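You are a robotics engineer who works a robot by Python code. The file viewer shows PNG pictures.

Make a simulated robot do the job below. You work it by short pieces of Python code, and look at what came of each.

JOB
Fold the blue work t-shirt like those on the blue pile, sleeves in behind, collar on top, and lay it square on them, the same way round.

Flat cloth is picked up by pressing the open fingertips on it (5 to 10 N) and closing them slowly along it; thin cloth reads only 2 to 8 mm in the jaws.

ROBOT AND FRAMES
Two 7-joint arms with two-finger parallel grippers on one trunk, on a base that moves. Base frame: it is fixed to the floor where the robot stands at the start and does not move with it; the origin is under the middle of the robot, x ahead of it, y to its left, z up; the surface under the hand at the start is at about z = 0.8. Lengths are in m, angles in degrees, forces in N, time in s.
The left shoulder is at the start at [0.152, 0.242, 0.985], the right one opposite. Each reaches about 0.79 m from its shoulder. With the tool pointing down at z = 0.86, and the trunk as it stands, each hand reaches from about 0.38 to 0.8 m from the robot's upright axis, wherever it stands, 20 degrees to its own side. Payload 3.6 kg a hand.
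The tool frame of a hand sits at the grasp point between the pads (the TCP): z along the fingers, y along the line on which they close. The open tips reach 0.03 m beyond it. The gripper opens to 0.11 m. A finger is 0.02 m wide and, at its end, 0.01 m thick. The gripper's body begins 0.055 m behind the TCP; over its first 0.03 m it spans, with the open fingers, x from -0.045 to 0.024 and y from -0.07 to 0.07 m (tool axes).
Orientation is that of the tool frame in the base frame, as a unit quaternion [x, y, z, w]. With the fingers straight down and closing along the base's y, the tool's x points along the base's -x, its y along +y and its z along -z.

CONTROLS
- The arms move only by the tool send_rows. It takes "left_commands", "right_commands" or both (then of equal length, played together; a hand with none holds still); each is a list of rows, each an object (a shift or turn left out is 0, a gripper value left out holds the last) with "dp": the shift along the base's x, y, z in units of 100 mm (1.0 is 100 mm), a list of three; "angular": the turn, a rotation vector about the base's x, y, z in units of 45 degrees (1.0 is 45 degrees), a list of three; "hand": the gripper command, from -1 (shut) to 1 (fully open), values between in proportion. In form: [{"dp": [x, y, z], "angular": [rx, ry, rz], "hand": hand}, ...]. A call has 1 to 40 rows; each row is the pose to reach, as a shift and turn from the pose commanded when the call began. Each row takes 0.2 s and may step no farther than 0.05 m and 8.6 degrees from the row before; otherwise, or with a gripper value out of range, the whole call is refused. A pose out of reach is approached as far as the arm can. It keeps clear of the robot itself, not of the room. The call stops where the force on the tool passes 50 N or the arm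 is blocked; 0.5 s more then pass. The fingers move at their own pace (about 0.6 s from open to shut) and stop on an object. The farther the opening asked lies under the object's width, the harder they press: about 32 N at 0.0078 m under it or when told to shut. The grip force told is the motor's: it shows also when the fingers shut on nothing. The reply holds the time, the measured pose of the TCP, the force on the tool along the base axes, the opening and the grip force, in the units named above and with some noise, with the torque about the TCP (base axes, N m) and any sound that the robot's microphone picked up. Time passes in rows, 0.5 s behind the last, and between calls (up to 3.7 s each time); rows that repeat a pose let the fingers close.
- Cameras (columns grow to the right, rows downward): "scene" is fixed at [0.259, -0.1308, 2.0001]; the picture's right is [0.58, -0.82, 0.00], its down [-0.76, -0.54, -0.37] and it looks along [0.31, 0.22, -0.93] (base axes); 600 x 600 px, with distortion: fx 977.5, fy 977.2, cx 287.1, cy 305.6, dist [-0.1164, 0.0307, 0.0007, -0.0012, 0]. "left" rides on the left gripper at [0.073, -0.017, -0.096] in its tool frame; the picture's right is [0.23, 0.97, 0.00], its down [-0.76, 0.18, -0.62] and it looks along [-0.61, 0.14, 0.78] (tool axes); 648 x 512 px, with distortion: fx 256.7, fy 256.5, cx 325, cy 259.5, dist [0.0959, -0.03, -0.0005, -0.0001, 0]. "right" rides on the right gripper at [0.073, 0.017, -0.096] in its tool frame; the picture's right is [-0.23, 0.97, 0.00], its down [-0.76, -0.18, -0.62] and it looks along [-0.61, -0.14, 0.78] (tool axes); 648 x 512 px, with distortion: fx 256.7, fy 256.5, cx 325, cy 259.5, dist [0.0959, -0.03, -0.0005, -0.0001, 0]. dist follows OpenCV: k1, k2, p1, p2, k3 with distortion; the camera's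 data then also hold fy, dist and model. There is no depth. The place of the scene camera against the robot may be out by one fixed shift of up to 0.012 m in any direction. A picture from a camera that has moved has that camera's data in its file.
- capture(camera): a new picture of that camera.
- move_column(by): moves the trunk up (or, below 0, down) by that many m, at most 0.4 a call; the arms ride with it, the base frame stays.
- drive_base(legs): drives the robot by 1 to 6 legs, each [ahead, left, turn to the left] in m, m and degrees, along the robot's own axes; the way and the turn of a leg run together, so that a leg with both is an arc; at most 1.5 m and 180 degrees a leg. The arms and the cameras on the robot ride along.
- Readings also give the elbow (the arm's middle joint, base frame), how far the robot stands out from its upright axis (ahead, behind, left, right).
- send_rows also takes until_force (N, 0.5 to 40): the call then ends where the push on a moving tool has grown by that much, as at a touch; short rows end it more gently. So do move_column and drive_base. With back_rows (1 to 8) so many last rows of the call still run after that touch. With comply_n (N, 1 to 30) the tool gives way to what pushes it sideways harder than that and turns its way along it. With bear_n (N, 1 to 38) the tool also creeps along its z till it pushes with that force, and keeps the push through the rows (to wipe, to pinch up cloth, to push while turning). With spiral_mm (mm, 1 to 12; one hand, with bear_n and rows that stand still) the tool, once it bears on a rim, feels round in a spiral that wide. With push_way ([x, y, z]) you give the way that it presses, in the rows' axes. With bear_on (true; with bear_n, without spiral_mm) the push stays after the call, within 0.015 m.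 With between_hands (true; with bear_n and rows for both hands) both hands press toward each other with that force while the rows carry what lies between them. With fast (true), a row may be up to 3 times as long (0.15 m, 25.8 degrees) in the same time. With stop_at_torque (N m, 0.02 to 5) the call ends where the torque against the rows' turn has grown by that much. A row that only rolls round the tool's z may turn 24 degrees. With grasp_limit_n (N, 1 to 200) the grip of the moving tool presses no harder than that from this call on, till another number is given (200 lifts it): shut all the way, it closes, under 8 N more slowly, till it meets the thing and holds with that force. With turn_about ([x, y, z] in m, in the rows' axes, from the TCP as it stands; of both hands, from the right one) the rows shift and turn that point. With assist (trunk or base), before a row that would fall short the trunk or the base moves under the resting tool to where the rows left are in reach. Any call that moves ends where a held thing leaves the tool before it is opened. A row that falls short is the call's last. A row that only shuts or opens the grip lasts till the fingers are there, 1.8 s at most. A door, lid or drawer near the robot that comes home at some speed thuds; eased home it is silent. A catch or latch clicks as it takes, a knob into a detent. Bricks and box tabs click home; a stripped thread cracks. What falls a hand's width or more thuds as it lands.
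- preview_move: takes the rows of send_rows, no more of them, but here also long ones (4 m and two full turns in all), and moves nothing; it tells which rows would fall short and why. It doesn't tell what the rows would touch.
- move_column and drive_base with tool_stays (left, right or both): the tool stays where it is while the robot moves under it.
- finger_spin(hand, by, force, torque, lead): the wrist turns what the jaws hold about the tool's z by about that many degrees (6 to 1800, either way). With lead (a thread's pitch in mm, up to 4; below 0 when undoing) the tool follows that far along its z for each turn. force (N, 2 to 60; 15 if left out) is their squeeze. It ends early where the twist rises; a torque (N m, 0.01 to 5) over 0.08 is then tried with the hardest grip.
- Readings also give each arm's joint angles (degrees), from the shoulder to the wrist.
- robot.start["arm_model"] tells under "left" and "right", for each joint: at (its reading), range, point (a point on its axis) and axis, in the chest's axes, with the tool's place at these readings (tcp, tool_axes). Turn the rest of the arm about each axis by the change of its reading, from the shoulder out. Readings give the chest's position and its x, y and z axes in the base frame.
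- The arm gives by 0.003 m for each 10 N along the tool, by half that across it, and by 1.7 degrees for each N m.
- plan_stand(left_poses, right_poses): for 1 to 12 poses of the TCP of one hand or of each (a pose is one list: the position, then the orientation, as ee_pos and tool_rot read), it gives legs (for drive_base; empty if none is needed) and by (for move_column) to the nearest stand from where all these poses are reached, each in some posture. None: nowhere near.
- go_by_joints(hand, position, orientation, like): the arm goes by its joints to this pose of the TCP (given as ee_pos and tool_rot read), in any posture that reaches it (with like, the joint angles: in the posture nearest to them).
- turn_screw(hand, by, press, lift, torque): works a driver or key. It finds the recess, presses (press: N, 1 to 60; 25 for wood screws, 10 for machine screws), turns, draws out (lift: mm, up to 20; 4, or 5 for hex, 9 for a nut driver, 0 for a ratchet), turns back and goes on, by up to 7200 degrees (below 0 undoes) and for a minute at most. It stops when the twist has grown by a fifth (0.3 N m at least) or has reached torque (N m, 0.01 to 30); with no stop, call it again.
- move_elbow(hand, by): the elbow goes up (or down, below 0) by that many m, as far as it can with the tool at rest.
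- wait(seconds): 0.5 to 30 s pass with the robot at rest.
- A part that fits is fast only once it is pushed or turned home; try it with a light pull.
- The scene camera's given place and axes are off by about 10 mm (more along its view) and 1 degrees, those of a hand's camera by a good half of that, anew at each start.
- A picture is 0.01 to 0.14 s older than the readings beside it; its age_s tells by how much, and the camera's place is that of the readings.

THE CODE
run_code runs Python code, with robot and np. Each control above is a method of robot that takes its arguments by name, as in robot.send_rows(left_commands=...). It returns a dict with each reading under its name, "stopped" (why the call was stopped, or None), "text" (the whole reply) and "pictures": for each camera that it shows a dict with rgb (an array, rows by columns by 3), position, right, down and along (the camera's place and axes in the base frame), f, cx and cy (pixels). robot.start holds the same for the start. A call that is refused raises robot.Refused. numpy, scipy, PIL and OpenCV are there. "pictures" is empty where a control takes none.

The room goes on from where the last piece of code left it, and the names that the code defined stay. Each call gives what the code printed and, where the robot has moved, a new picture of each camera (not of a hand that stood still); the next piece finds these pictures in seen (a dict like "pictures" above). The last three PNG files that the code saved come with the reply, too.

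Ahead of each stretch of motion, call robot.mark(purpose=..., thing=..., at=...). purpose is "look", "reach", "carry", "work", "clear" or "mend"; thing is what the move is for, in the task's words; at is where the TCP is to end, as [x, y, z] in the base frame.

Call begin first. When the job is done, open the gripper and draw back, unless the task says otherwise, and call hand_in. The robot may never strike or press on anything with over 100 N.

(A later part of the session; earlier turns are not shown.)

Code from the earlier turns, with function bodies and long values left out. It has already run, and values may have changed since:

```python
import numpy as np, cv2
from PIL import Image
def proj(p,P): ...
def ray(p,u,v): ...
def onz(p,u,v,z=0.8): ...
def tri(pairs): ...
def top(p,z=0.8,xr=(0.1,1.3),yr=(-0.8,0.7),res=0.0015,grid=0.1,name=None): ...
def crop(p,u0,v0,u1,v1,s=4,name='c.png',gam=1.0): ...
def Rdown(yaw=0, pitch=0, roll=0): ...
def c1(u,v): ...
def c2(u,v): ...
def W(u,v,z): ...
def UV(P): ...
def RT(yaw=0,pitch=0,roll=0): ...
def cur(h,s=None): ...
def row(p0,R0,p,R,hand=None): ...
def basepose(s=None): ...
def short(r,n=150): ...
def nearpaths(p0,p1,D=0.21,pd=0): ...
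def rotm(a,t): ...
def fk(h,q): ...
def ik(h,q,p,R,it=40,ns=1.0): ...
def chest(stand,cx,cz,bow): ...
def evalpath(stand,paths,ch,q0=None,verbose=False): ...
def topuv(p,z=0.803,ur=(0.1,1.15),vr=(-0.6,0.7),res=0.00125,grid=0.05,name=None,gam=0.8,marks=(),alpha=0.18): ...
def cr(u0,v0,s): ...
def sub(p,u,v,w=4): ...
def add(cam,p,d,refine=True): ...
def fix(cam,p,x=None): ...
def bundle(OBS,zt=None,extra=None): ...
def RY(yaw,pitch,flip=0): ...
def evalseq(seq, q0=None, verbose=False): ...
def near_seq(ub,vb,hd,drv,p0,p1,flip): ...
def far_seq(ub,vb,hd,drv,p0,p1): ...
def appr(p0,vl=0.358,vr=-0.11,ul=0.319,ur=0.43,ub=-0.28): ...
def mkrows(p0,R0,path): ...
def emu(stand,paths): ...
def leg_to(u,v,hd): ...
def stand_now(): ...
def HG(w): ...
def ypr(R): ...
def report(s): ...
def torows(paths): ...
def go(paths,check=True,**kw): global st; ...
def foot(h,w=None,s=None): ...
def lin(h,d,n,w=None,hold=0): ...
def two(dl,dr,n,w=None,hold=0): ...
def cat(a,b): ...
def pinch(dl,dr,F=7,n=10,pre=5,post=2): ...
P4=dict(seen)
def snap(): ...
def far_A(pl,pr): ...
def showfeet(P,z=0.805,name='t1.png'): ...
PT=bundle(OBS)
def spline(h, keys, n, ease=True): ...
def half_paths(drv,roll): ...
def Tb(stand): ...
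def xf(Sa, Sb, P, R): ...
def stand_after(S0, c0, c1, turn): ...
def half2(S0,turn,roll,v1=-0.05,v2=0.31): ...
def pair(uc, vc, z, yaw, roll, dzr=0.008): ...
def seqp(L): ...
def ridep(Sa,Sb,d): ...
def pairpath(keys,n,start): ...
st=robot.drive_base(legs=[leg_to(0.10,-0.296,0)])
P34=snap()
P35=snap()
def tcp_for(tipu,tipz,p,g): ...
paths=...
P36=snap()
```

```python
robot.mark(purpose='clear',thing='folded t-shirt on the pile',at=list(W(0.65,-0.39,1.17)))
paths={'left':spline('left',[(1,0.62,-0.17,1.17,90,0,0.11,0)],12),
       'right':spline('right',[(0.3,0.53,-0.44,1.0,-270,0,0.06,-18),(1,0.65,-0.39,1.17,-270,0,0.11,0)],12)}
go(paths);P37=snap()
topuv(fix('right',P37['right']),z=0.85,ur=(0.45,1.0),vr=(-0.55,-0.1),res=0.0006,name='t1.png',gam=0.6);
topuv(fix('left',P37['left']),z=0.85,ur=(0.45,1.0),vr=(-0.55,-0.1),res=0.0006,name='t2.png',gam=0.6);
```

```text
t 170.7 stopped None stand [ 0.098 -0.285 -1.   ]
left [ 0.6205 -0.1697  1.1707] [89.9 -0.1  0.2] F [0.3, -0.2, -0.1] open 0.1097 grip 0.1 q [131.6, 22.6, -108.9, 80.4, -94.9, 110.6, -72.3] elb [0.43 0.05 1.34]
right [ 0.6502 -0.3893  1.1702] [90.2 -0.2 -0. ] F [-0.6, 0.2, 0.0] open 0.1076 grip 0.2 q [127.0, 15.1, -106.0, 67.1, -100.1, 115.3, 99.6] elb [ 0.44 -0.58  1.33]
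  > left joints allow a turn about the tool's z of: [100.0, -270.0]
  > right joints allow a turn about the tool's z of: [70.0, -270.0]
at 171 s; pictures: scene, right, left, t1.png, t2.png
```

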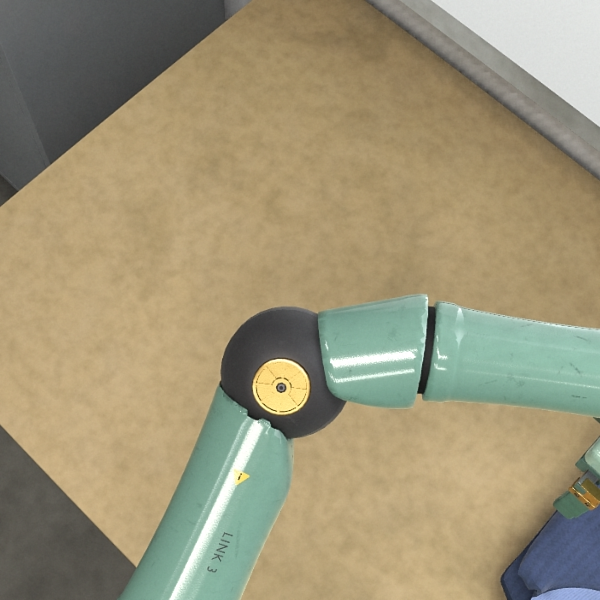

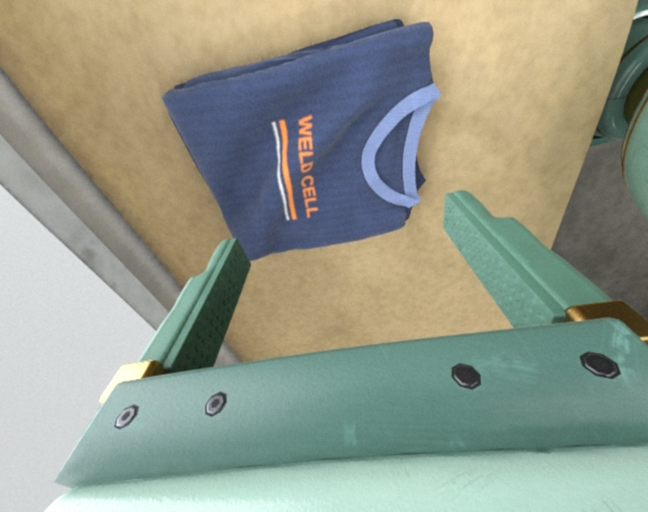

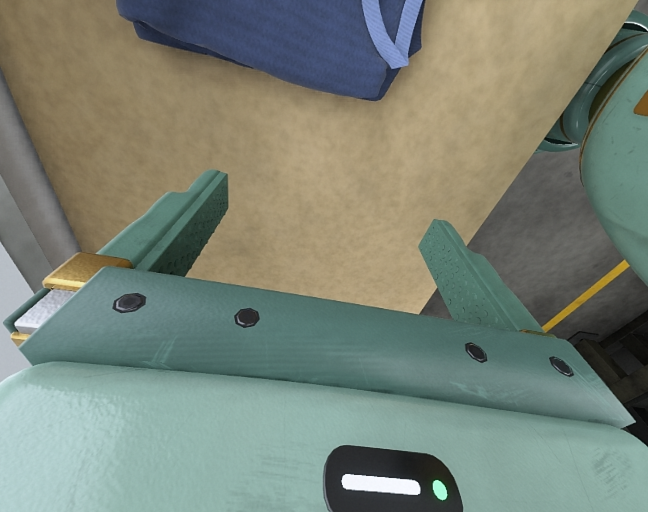

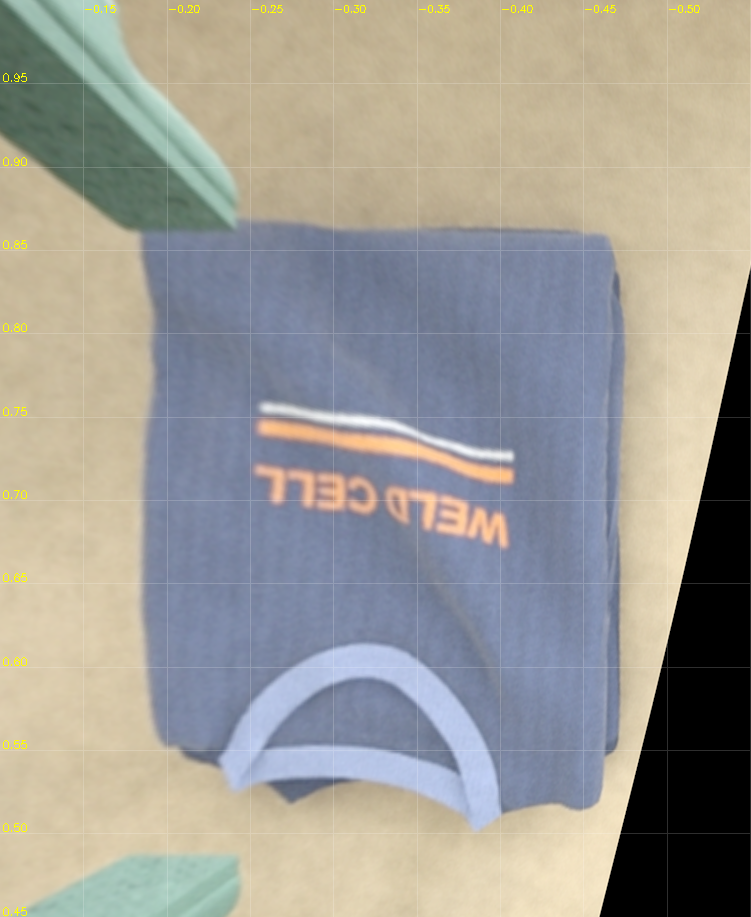

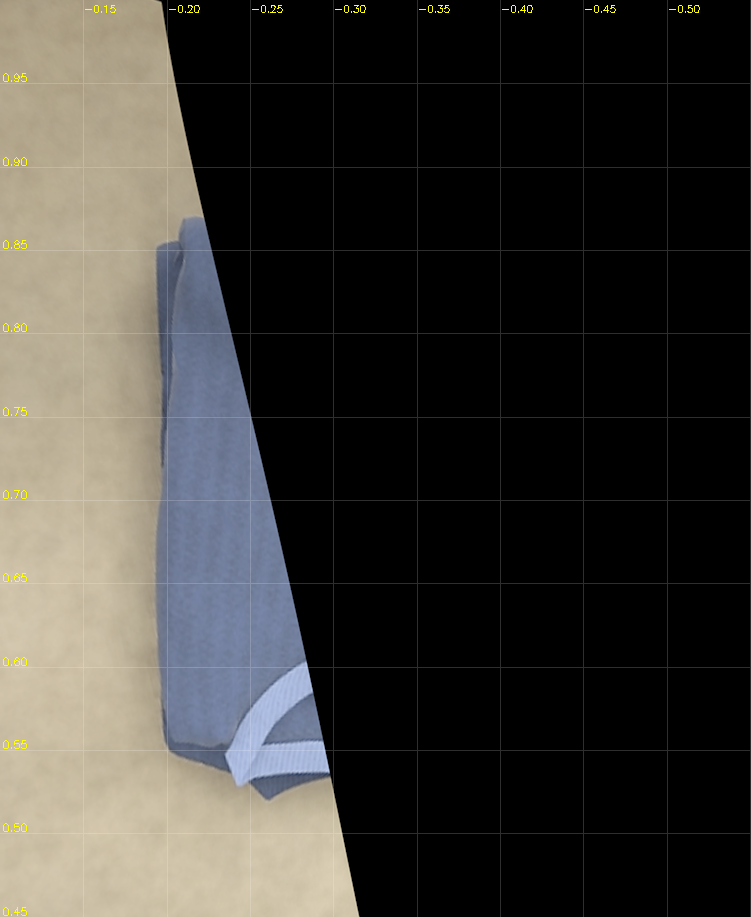

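```python
r=fix('right',P37['right']);l=fix('left',P37['left']);s=fix('scene',P37['scene']);r36=fix('right',P36['right'])
crop(P37['right'],150,0,470,280,4,'c1.png',0.65)
crop(P37['scene'],490,490,600,600,8,'c2.png',0.6)
crop(P37['left'],300,0,450,120,7,'c3.png',0.6)
a=cr(200,140,5)
for n,p,q in [('white R',a(50,368),(272,122)),('white L',a(215,800),(288,220)),('shR',a(925,72),(432,24)),('colR',(427,255),(442,96)),('farR',(116,168),(163,98))]:
    X,e=tri([(r36,*p),(r,*q)]);print(n,UV(X),e)
X,e=tri([(l,399,69),(r,420,203)]);print('colL',UV(X),e)
```

```text
white R [ 0.7255 -0.4108  0.8634] [array([1. , 1.3]), array([-0.8, -1.2])]
white L [ 0.7495 -0.2702  0.875 ] [array([0.9, 1.3]), array([-1. , -0.9])]
shR [ 0.5191 -0.4608  0.8544] [array([3.7, 8.6]), array([-2.1, -5. ])]
colR [ 0.4991 -0.3832  0.8415] [array([2.1, 2.8]), array([-1.5, -1.1])]
farR [ 0.8448 -0.4639  0.874 ] [array([1.2, 1.2]), array([-1. , -1.3])]
colL [ 0.5324 -0.2367  0.8521] [array([4.4, 0.7]), array([-3.6,  0.6])]
at 171 s; pictures: c1.png, c2.png, c3.png
```

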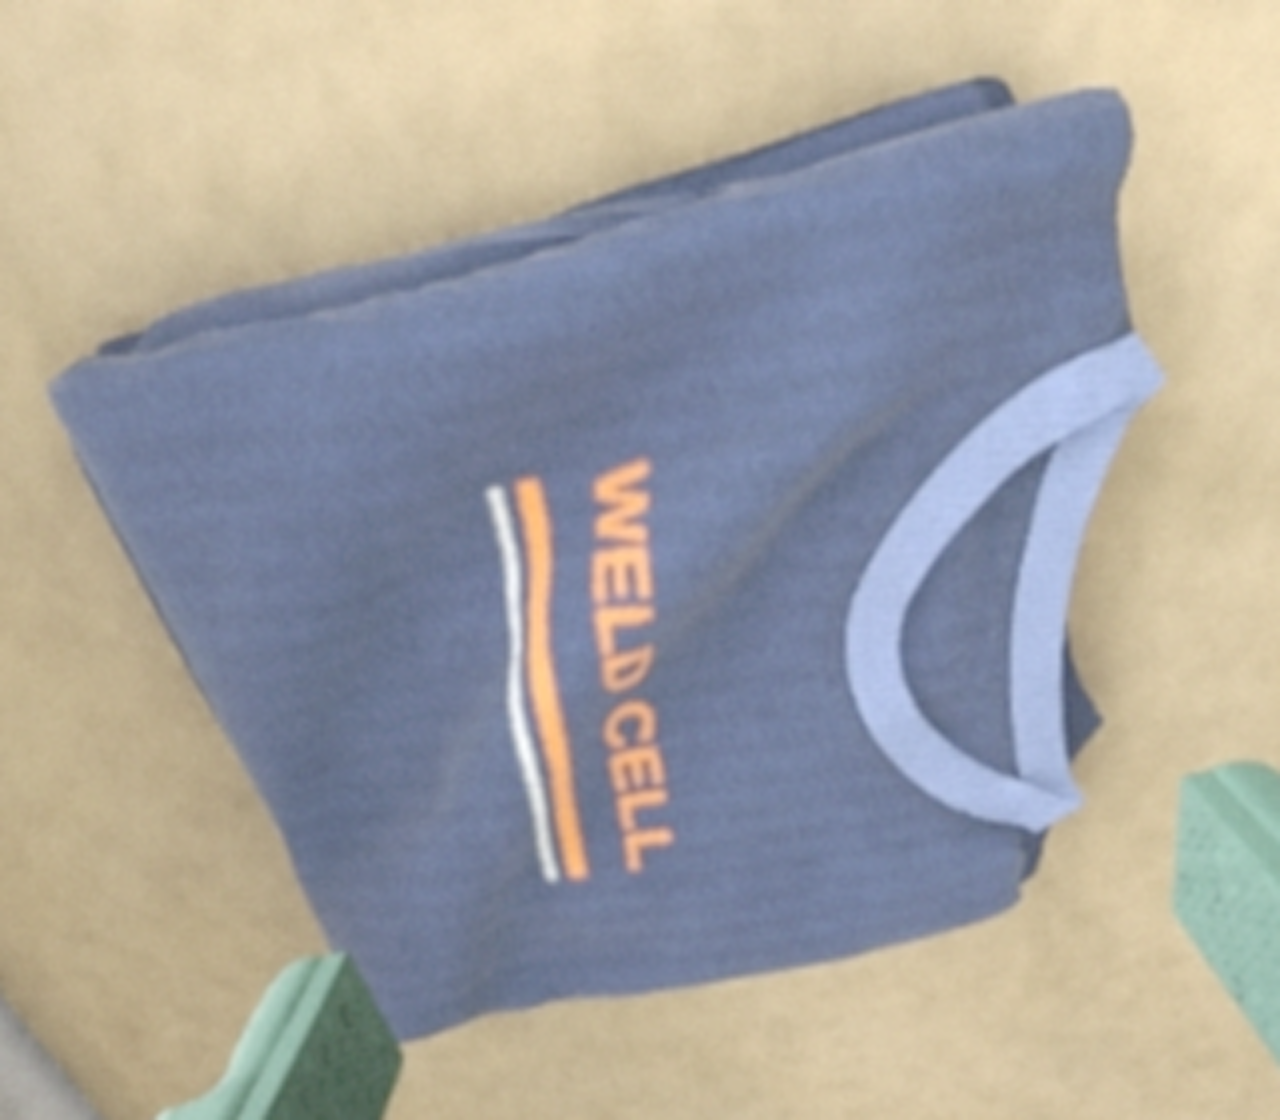

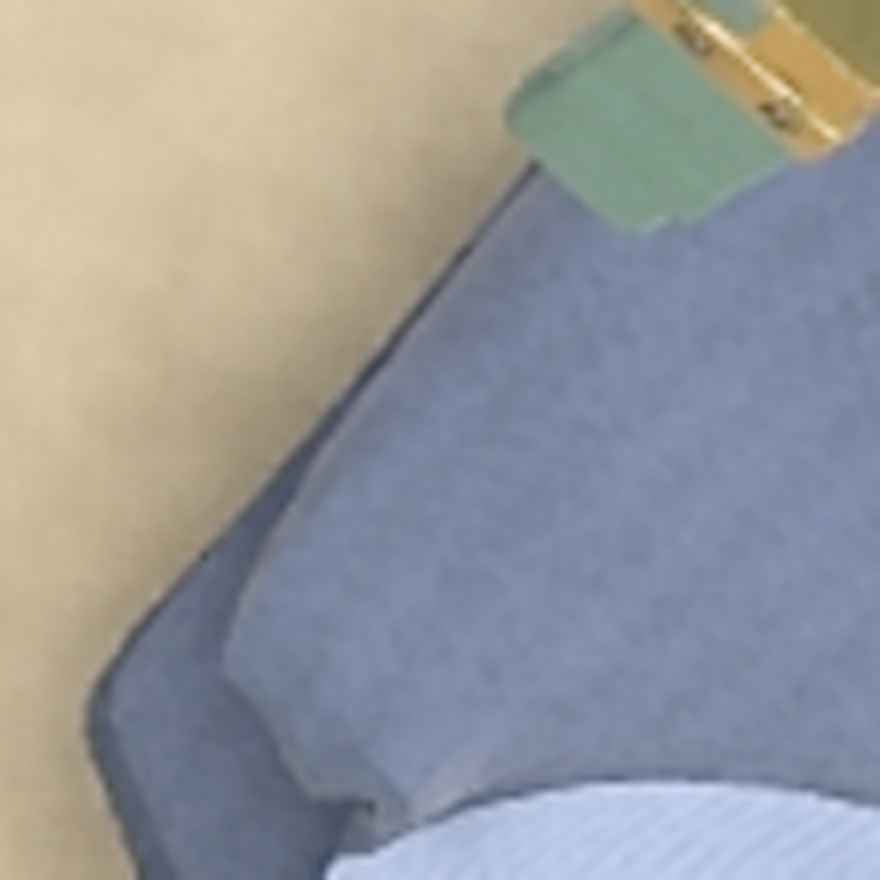

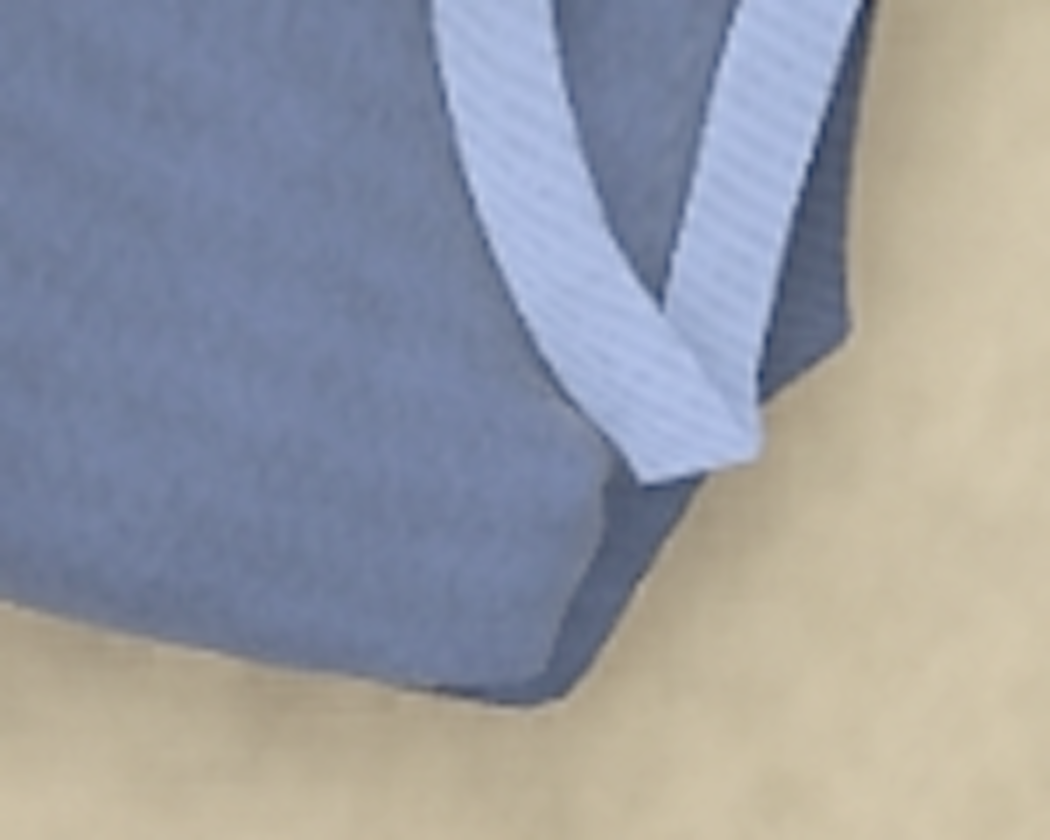

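```python
robot.mark(purpose='work',thing='square the folded t-shirt on the pile',at=list(W(0.785,-0.44,0.875)))
chk={'right':[(W(0.755,-0.438,0.91),RT(90,0,-24)),(W(0.79,-0.44,0.86),RT(90,0,-24))]}
print(emu(stand_now(),chk)['text'])
go({'right':spline('right',[(0.7,0.745,-0.436,0.96,-270,0,0.012,-22),(1,0.755,-0.438,0.912,-270,0,0.008,-24)],11)})
F0=np.array(st['right_force'])
go({'right':lin('right',(0,0,-0.05),8)},until_force=2)
P38=snap()
```

```text
every row is in reach
t 173.3 stopped None stand [ 0.098 -0.285 -1.   ]
left [ 0.6204 -0.1696  1.1705] [89.9 -0.1  0.2] F [0.4, 0.1, -0.1] open 0.1097 grip 0.1 q [131.6, 22.6, -108.9, 80.4, -94.9, 110.6, -72.2] elb [0.43 0.05 1.34]
right [ 0.7555 -0.4377  0.912 ] [ 90.    0.2 -23.9] F [-0.4, 0.6, -0.4] open 0.0094 grip 0.0 q [95.9, 21.1, -105.9, 68.3, -124.5, 68.0, 125.8] elb [ 0.46 -0.62  1.17]
  > right joints allow a turn about the tool's z of: [70.0, -300.0]
t 175.3 stopped stopped in row 6 (right hand): the force on the tool changed by as much as was asked; the commanded pose now lies on the row's line, as far along as the tool got stand [ 0.098 -0.285 -1.   ]
left [ 0.6202 -0.1696  1.1705] [89.9 -0.1  0.2] F [0.1, -0.2, -0.2] open 0.1097 grip 0.0 q [131.6, 22.6, -108.9, 80.4, -94.9, 110.6, -72.2] elb [0.43 0.05 1.34]
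right [ 0.7556 -0.4377  0.8859] [ 89.8   0.2 -24. ] F [0.4, 0.0, 1.9] open 0.0076 grip 0.1 q [92.8, 20.1, -105.8, 65.9, -125.6, 65.6, 126.5] elb [ 0.46 -0.61  1.15]
  > right joints allow a turn about the tool's z of: [60.0, -300.0]
  > stopped in row 6 (right hand): the force on the tool changed by as much as was asked; the commanded pose now lies on the row's line, as far along as the tool got
at 175 s; pictures: scene, right
```

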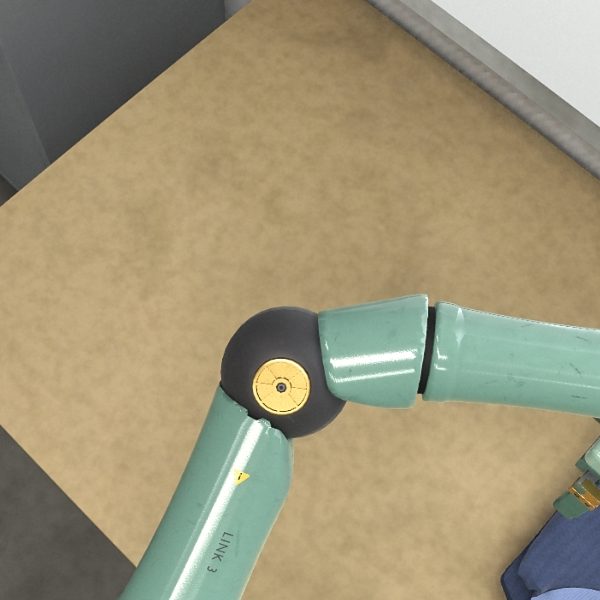

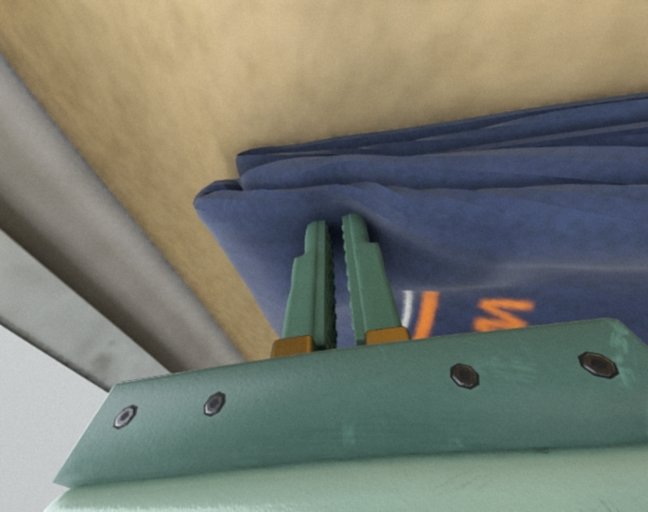

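```python
go({'right':lin('right',(0.03,-0.002,0),8)},bear_n=2.5,push_way=[0,0,-1])
P39=snap()
```

```text
t 177.3 stopped None stand [ 0.098 -0.285 -1.   ]
left [ 0.6199 -0.1696  1.1707] [89.9 -0.1  0.2] F [0.3, 0.2, -0.1] open 0.1097 grip 0.1 q [131.6, 22.6, -108.9, 80.4, -94.9, 110.6, -72.2] elb [0.43 0.05 1.34]
right [ 0.7846 -0.4401  0.8851] [ 89.9   0.2 -23.6] F [-2.1, 1.0, 1.7] open 0.0078 grip 0.5 q [91.0, 15.0, -103.7, 52.6, -120.6, 64.6, 117.1] elb [ 0.47 -0.58  1.14]
  > right joints allow a turn about the tool's z of: [60.0, -290.0]
at 178 s; pictures: scene, right
```

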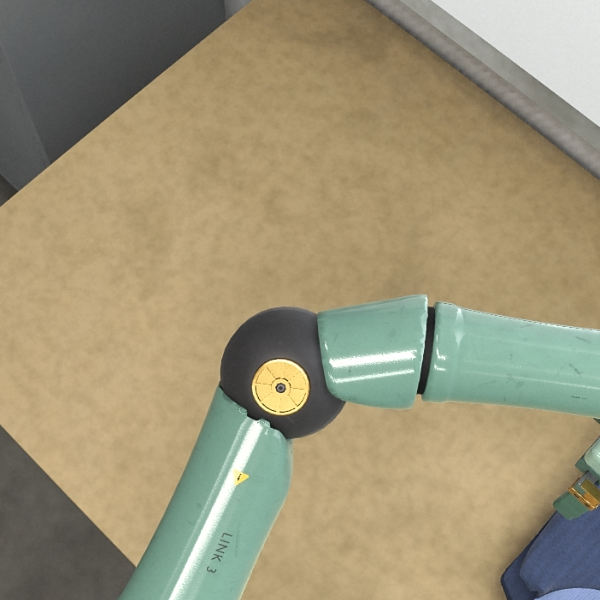

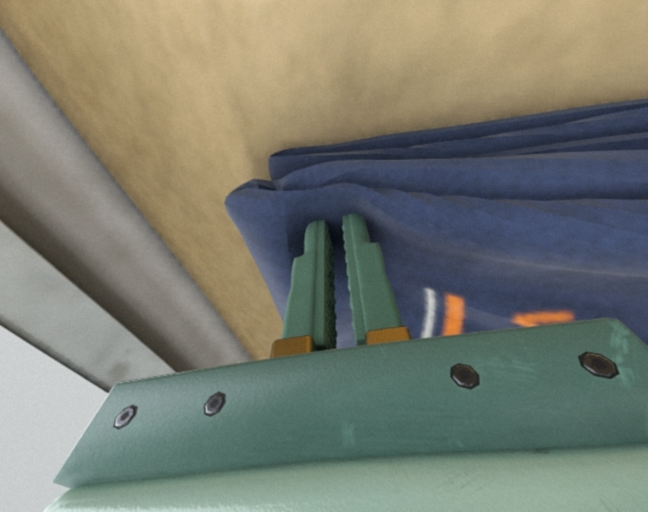

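```python
ra=fix('right',P38['right']);rb=fix('right',P39['right'])
for n,p,q,z in [('white',(408,291),(429,289),0.86),('W top',(533,303),(572,315),0.862),('far corner',(194,203),(226,203),0.87),('pile corner',(237,156),(270,156),0.812)]:
    print(n,UV(onz(ra,*p,z)),UV(onz(rb,*q,z)))
crop(P38['right'],170,130,600,350,2,'c1.png',0.6);crop(P39['right'],170,130,600,350,2,'c2.png',0.6)
```

```text
white [ 0.7287 -0.4021  0.86  ] [ 0.747  -0.4088  0.86  ]
W top [ 0.6774 -0.4079  0.862 ] [ 0.6937 -0.4066  0.862 ]
far corner [ 0.8457 -0.4632  0.87  ] [ 0.8482 -0.4661  0.87  ]
pile corner [ 0.8568 -0.4696  0.812 ] [ 0.8556 -0.4699  0.812 ]
at 178 s; pictures: c1.png, c2.png
```

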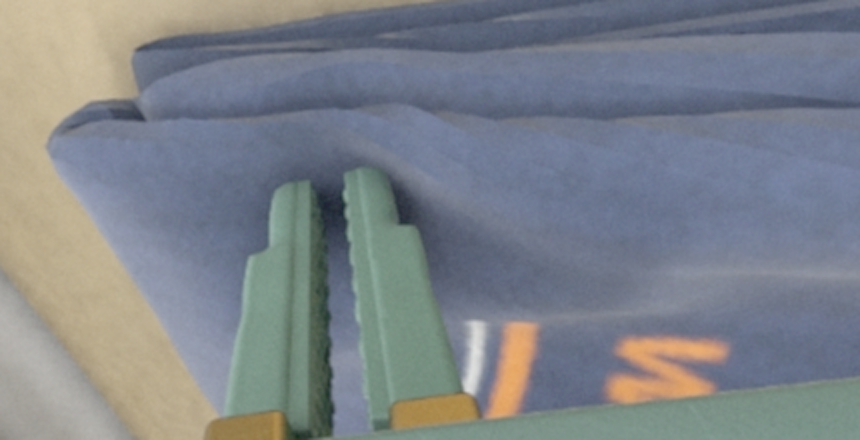

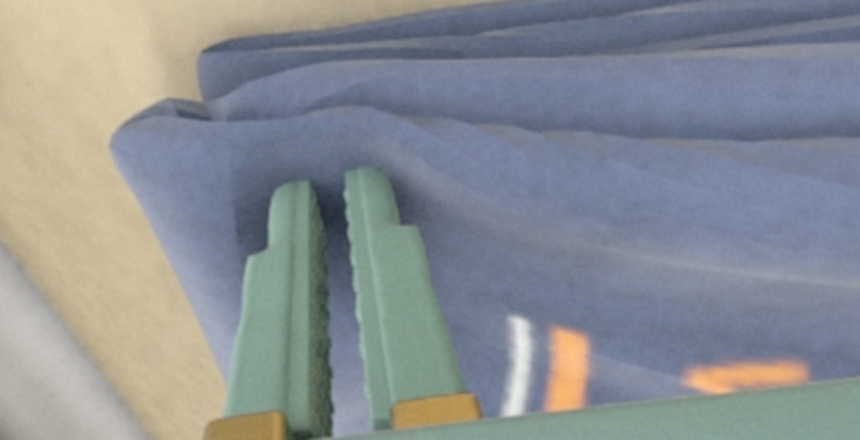

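```python
go({'right':lin('right',(0.008,0,0),3)})
robot.mark(purpose='clear',thing='folded t-shirt on the pile',at=list(W(0.65,-0.39,1.17)))
go({'right':spline('right',[(0.3,0.79,-0.44,0.94,-270,0,0.012,-24),(1,0.65,-0.39,1.17,-270,0,0.11,0)],12)})
P40=snap()
mk=[UV(PT[k])[:2] for k in ('p_colL','p_colR','p_shL','p_shR')]+[(0.869,-0.197),(0.877,-0.47)]
topuv(fix('right',P40['right']),z=0.86,ur=(0.45,1.0),vr=(-0.55,-0.1),res=0.0006,name='t1.png',gam=0.6,marks=mk);
crop(P40['right'],150,0,470,280,4,'c1.png',0.65)
```

```text
t 178.5 stopped None stand [ 0.098 -0.285 -1.   ]
left [ 0.6201 -0.1696  1.1706] [89.9 -0.1  0.2] F [0.2, 0.1, 0.0] open 0.1097 grip 0.1 q [131.6, 22.6, -108.9, 80.4, -94.9, 110.6, -72.2] elb [0.43 0.05 1.34]
right [ 0.7927 -0.4402  0.8852] [ 89.8   0.3 -23.6] F [-2.7, 0.5, 1.9] open 0.0078 grip 0.0 q [90.5, 13.1, -103.0, 48.2, -119.2, 64.4, 114.1] elb [ 0.47 -0.57  1.14]
  > right joints allow a turn about the tool's z of: [60.0, -290.0]
t 181.5 stopped None stand [ 0.098 -0.285 -1.   ]
left [ 0.6206 -0.17    1.1703] [89.9 -0.1  0.2] F [0.2, 0.0, 0.0] open 0.1097 grip 0.1 q [131.6, 22.6, -108.9, 80.4, -94.9, 110.6, -72.2] elb [0.43 0.05 1.34]
right [ 0.6508 -0.3904  1.1689] [90.2 -0.2 -0.2] F [-0.4, 0.0, 0.5] open 0.1097 grip 0.2 q [125.8, 15.7, -104.0, 67.5, -102.5, 116.4, 99.6] elb [ 0.44 -0.59  1.32]
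  > right joints allow a turn about the tool's z of: [70.0, -270.0]
at 181 s; pictures: scene, right, t1.png, c1.png
```

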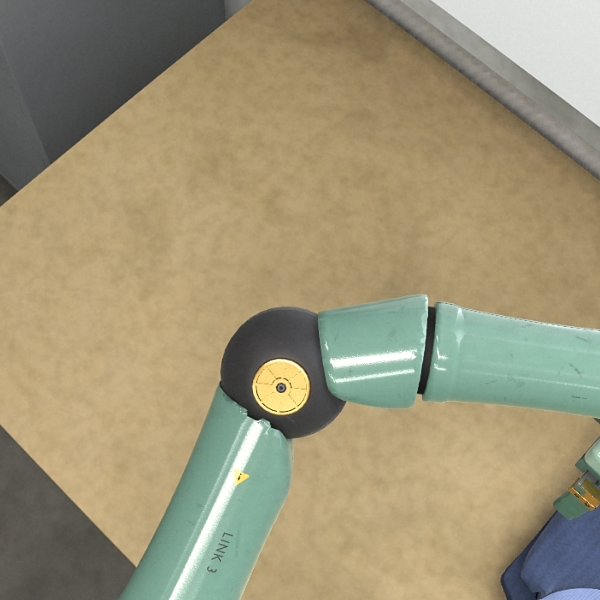

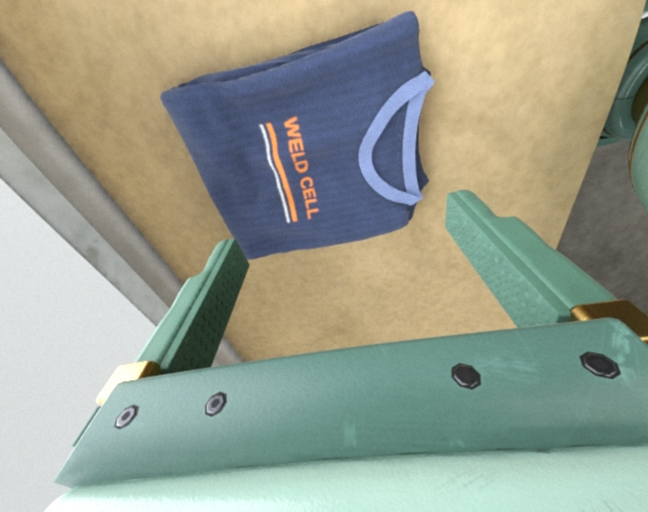

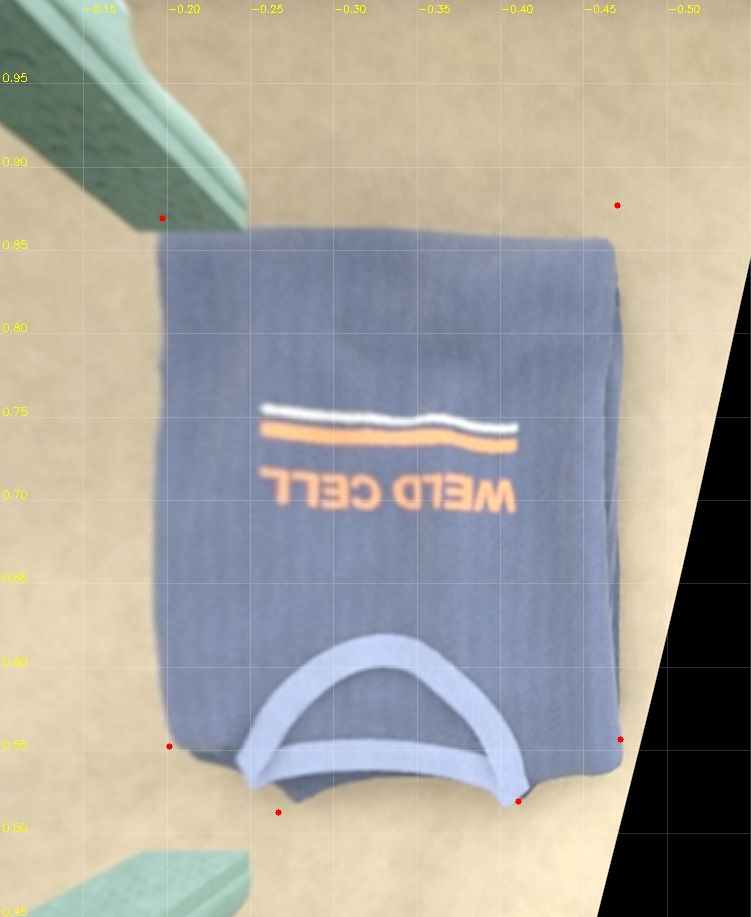

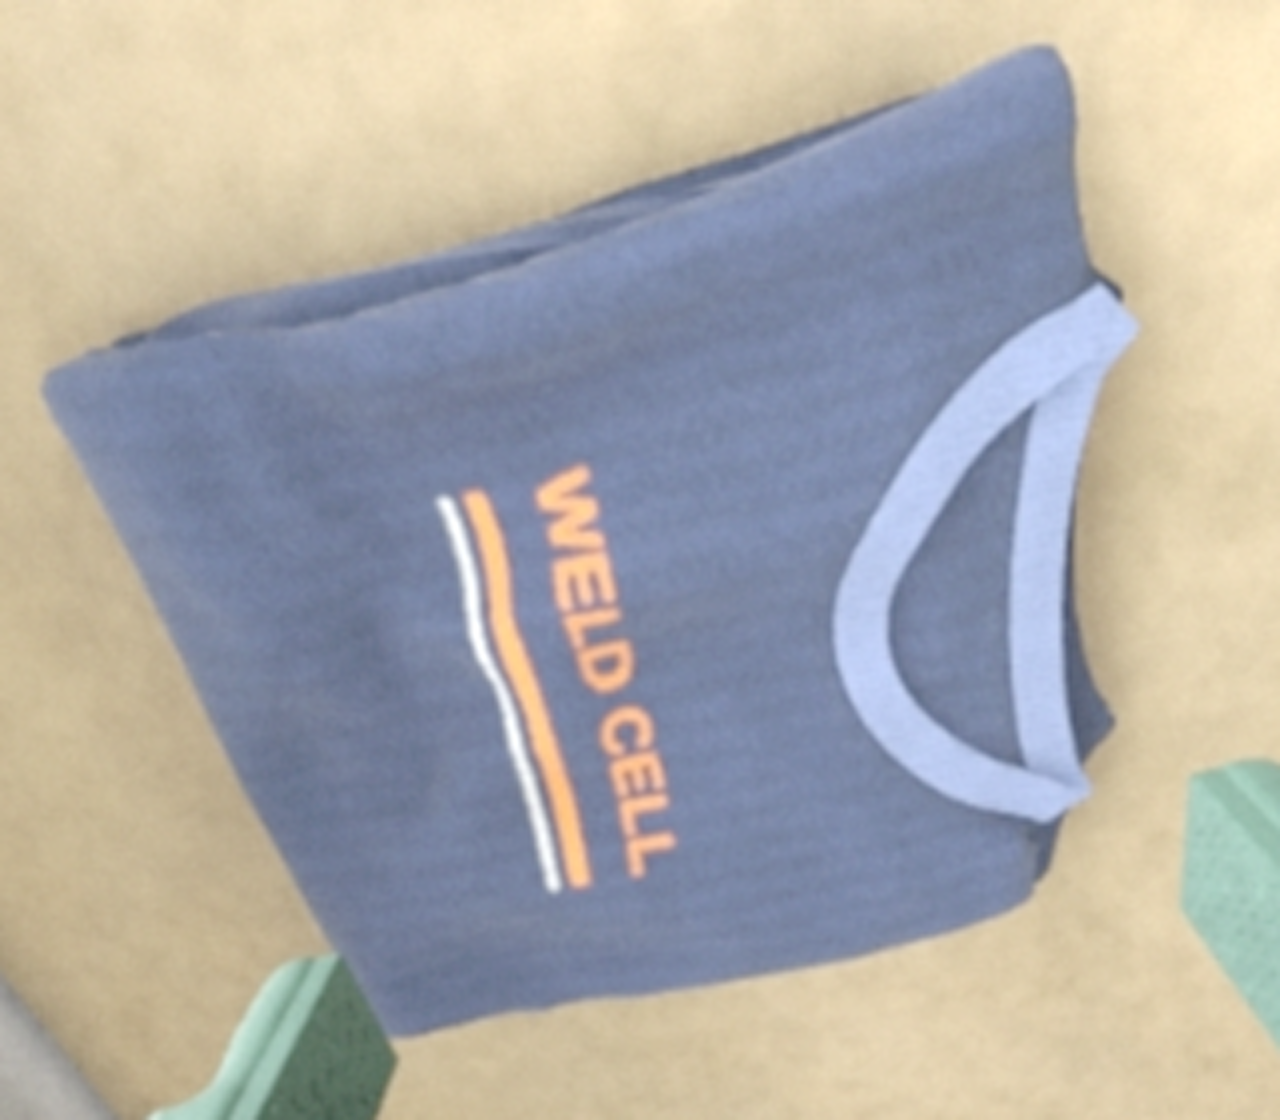

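```python
P41=snap();r=fix('right',P41['right']);l=fix('left',P41['left']);s=fix('scene',P41['scene'])
print('change',[float(np.abs(cv2.GaussianBlur(P41[c]['rgb'],(0,0),2).astype(int)-cv2.GaussianBlur(P40[c]['rgb'],(0,0),2)).mean().round(2)) for c in P41])
print('pile near-left corner now',UV(onz(s,*sub(P41['scene'],502,579),0.82)),'at start',UV(onz(fix('scene',P4['scene']),*sub(P4['scene'],502,579),0.82)))
a=cr(150,0,4)
for n,p,z in [('far R',(45,380),0.868),('far L',(398,1036),0.865),('sh R',(1050,48),0.85),('sh L',(1028,900),0.85),('collar R',(1140,328),0.842),('collar L',(1090,793),0.85)]: print(n,UV(onz(r,*a(*p),z)))
crop(P41['left'],100,0,450,120,3,'c1.png',0.6)
```

```text
change [0.37, 1.86, 16.11]
pile near-left corner now [ 0.544  -0.2001  0.82  ] at start [ 0.5443 -0.1999  0.82  ]
far R [ 0.8493 -0.4662  0.868 ]
far L [ 0.8527 -0.1989  0.865 ]
sh R [ 0.5393 -0.4718  0.85  ]
sh L [ 0.5509 -0.1984  0.85  ]
collar R [ 0.5097 -0.4003  0.842 ]
collar L [ 0.5247 -0.2447  0.85  ]
at 181 s; pictures: c1.png
```

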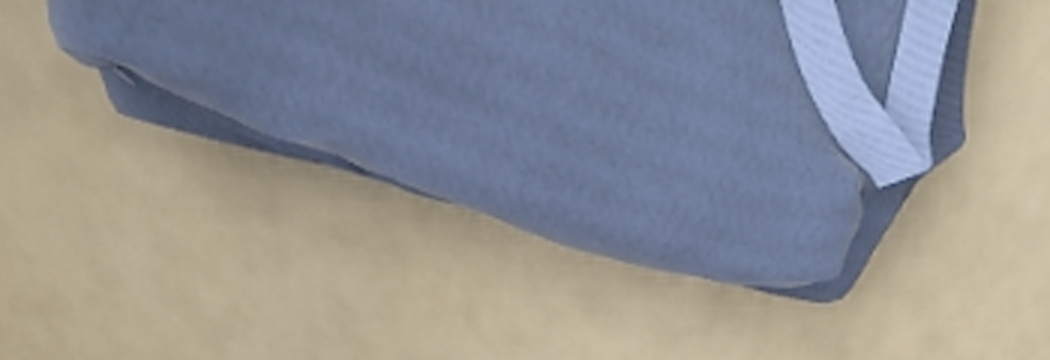

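```python
Image.fromarray(np.hstack([P40['right']['rgb'][:300,120:500],P41['right']['rgb'][:300,120:500]])).resize((1520,600)).save('c1.png')
print(P40['right']['rgb'].mean(),P41['right']['rgb'].mean())
```

```text
158.8233155301569 142.7092054076646
at 181 s; pictures: c1.png
```

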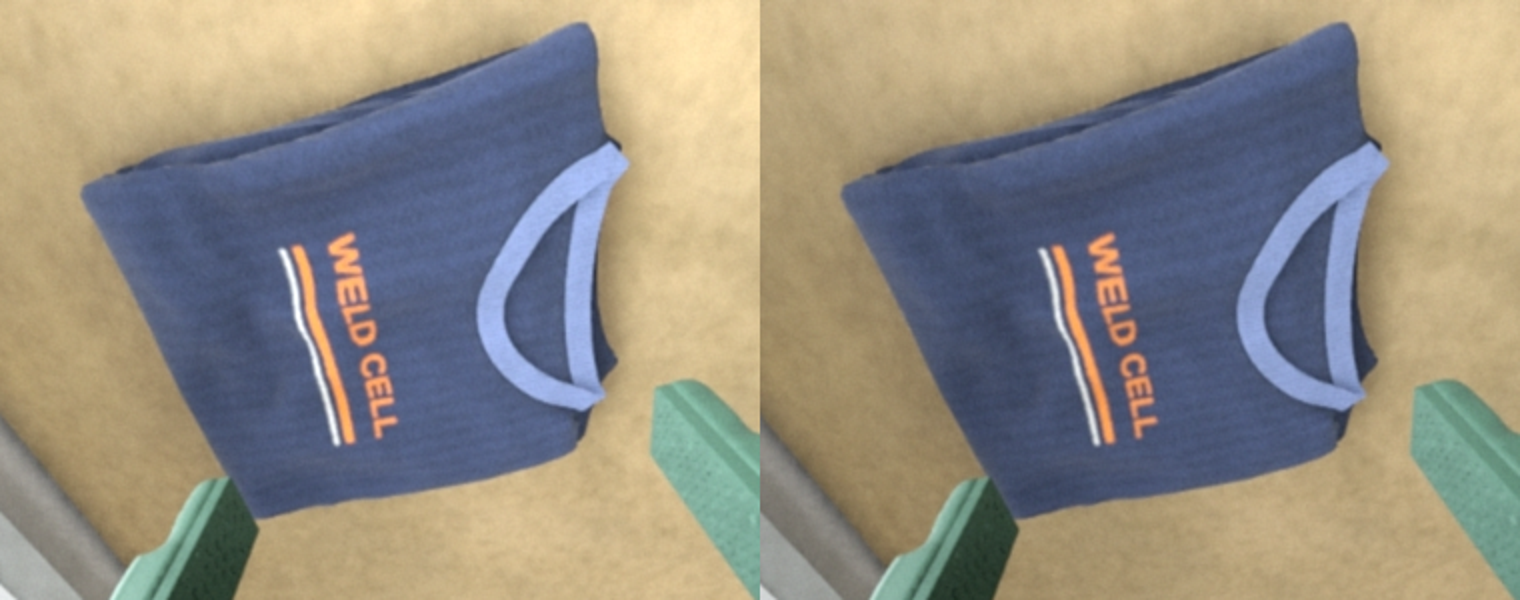

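Request:
hand_in()

```text
Handed in.
```

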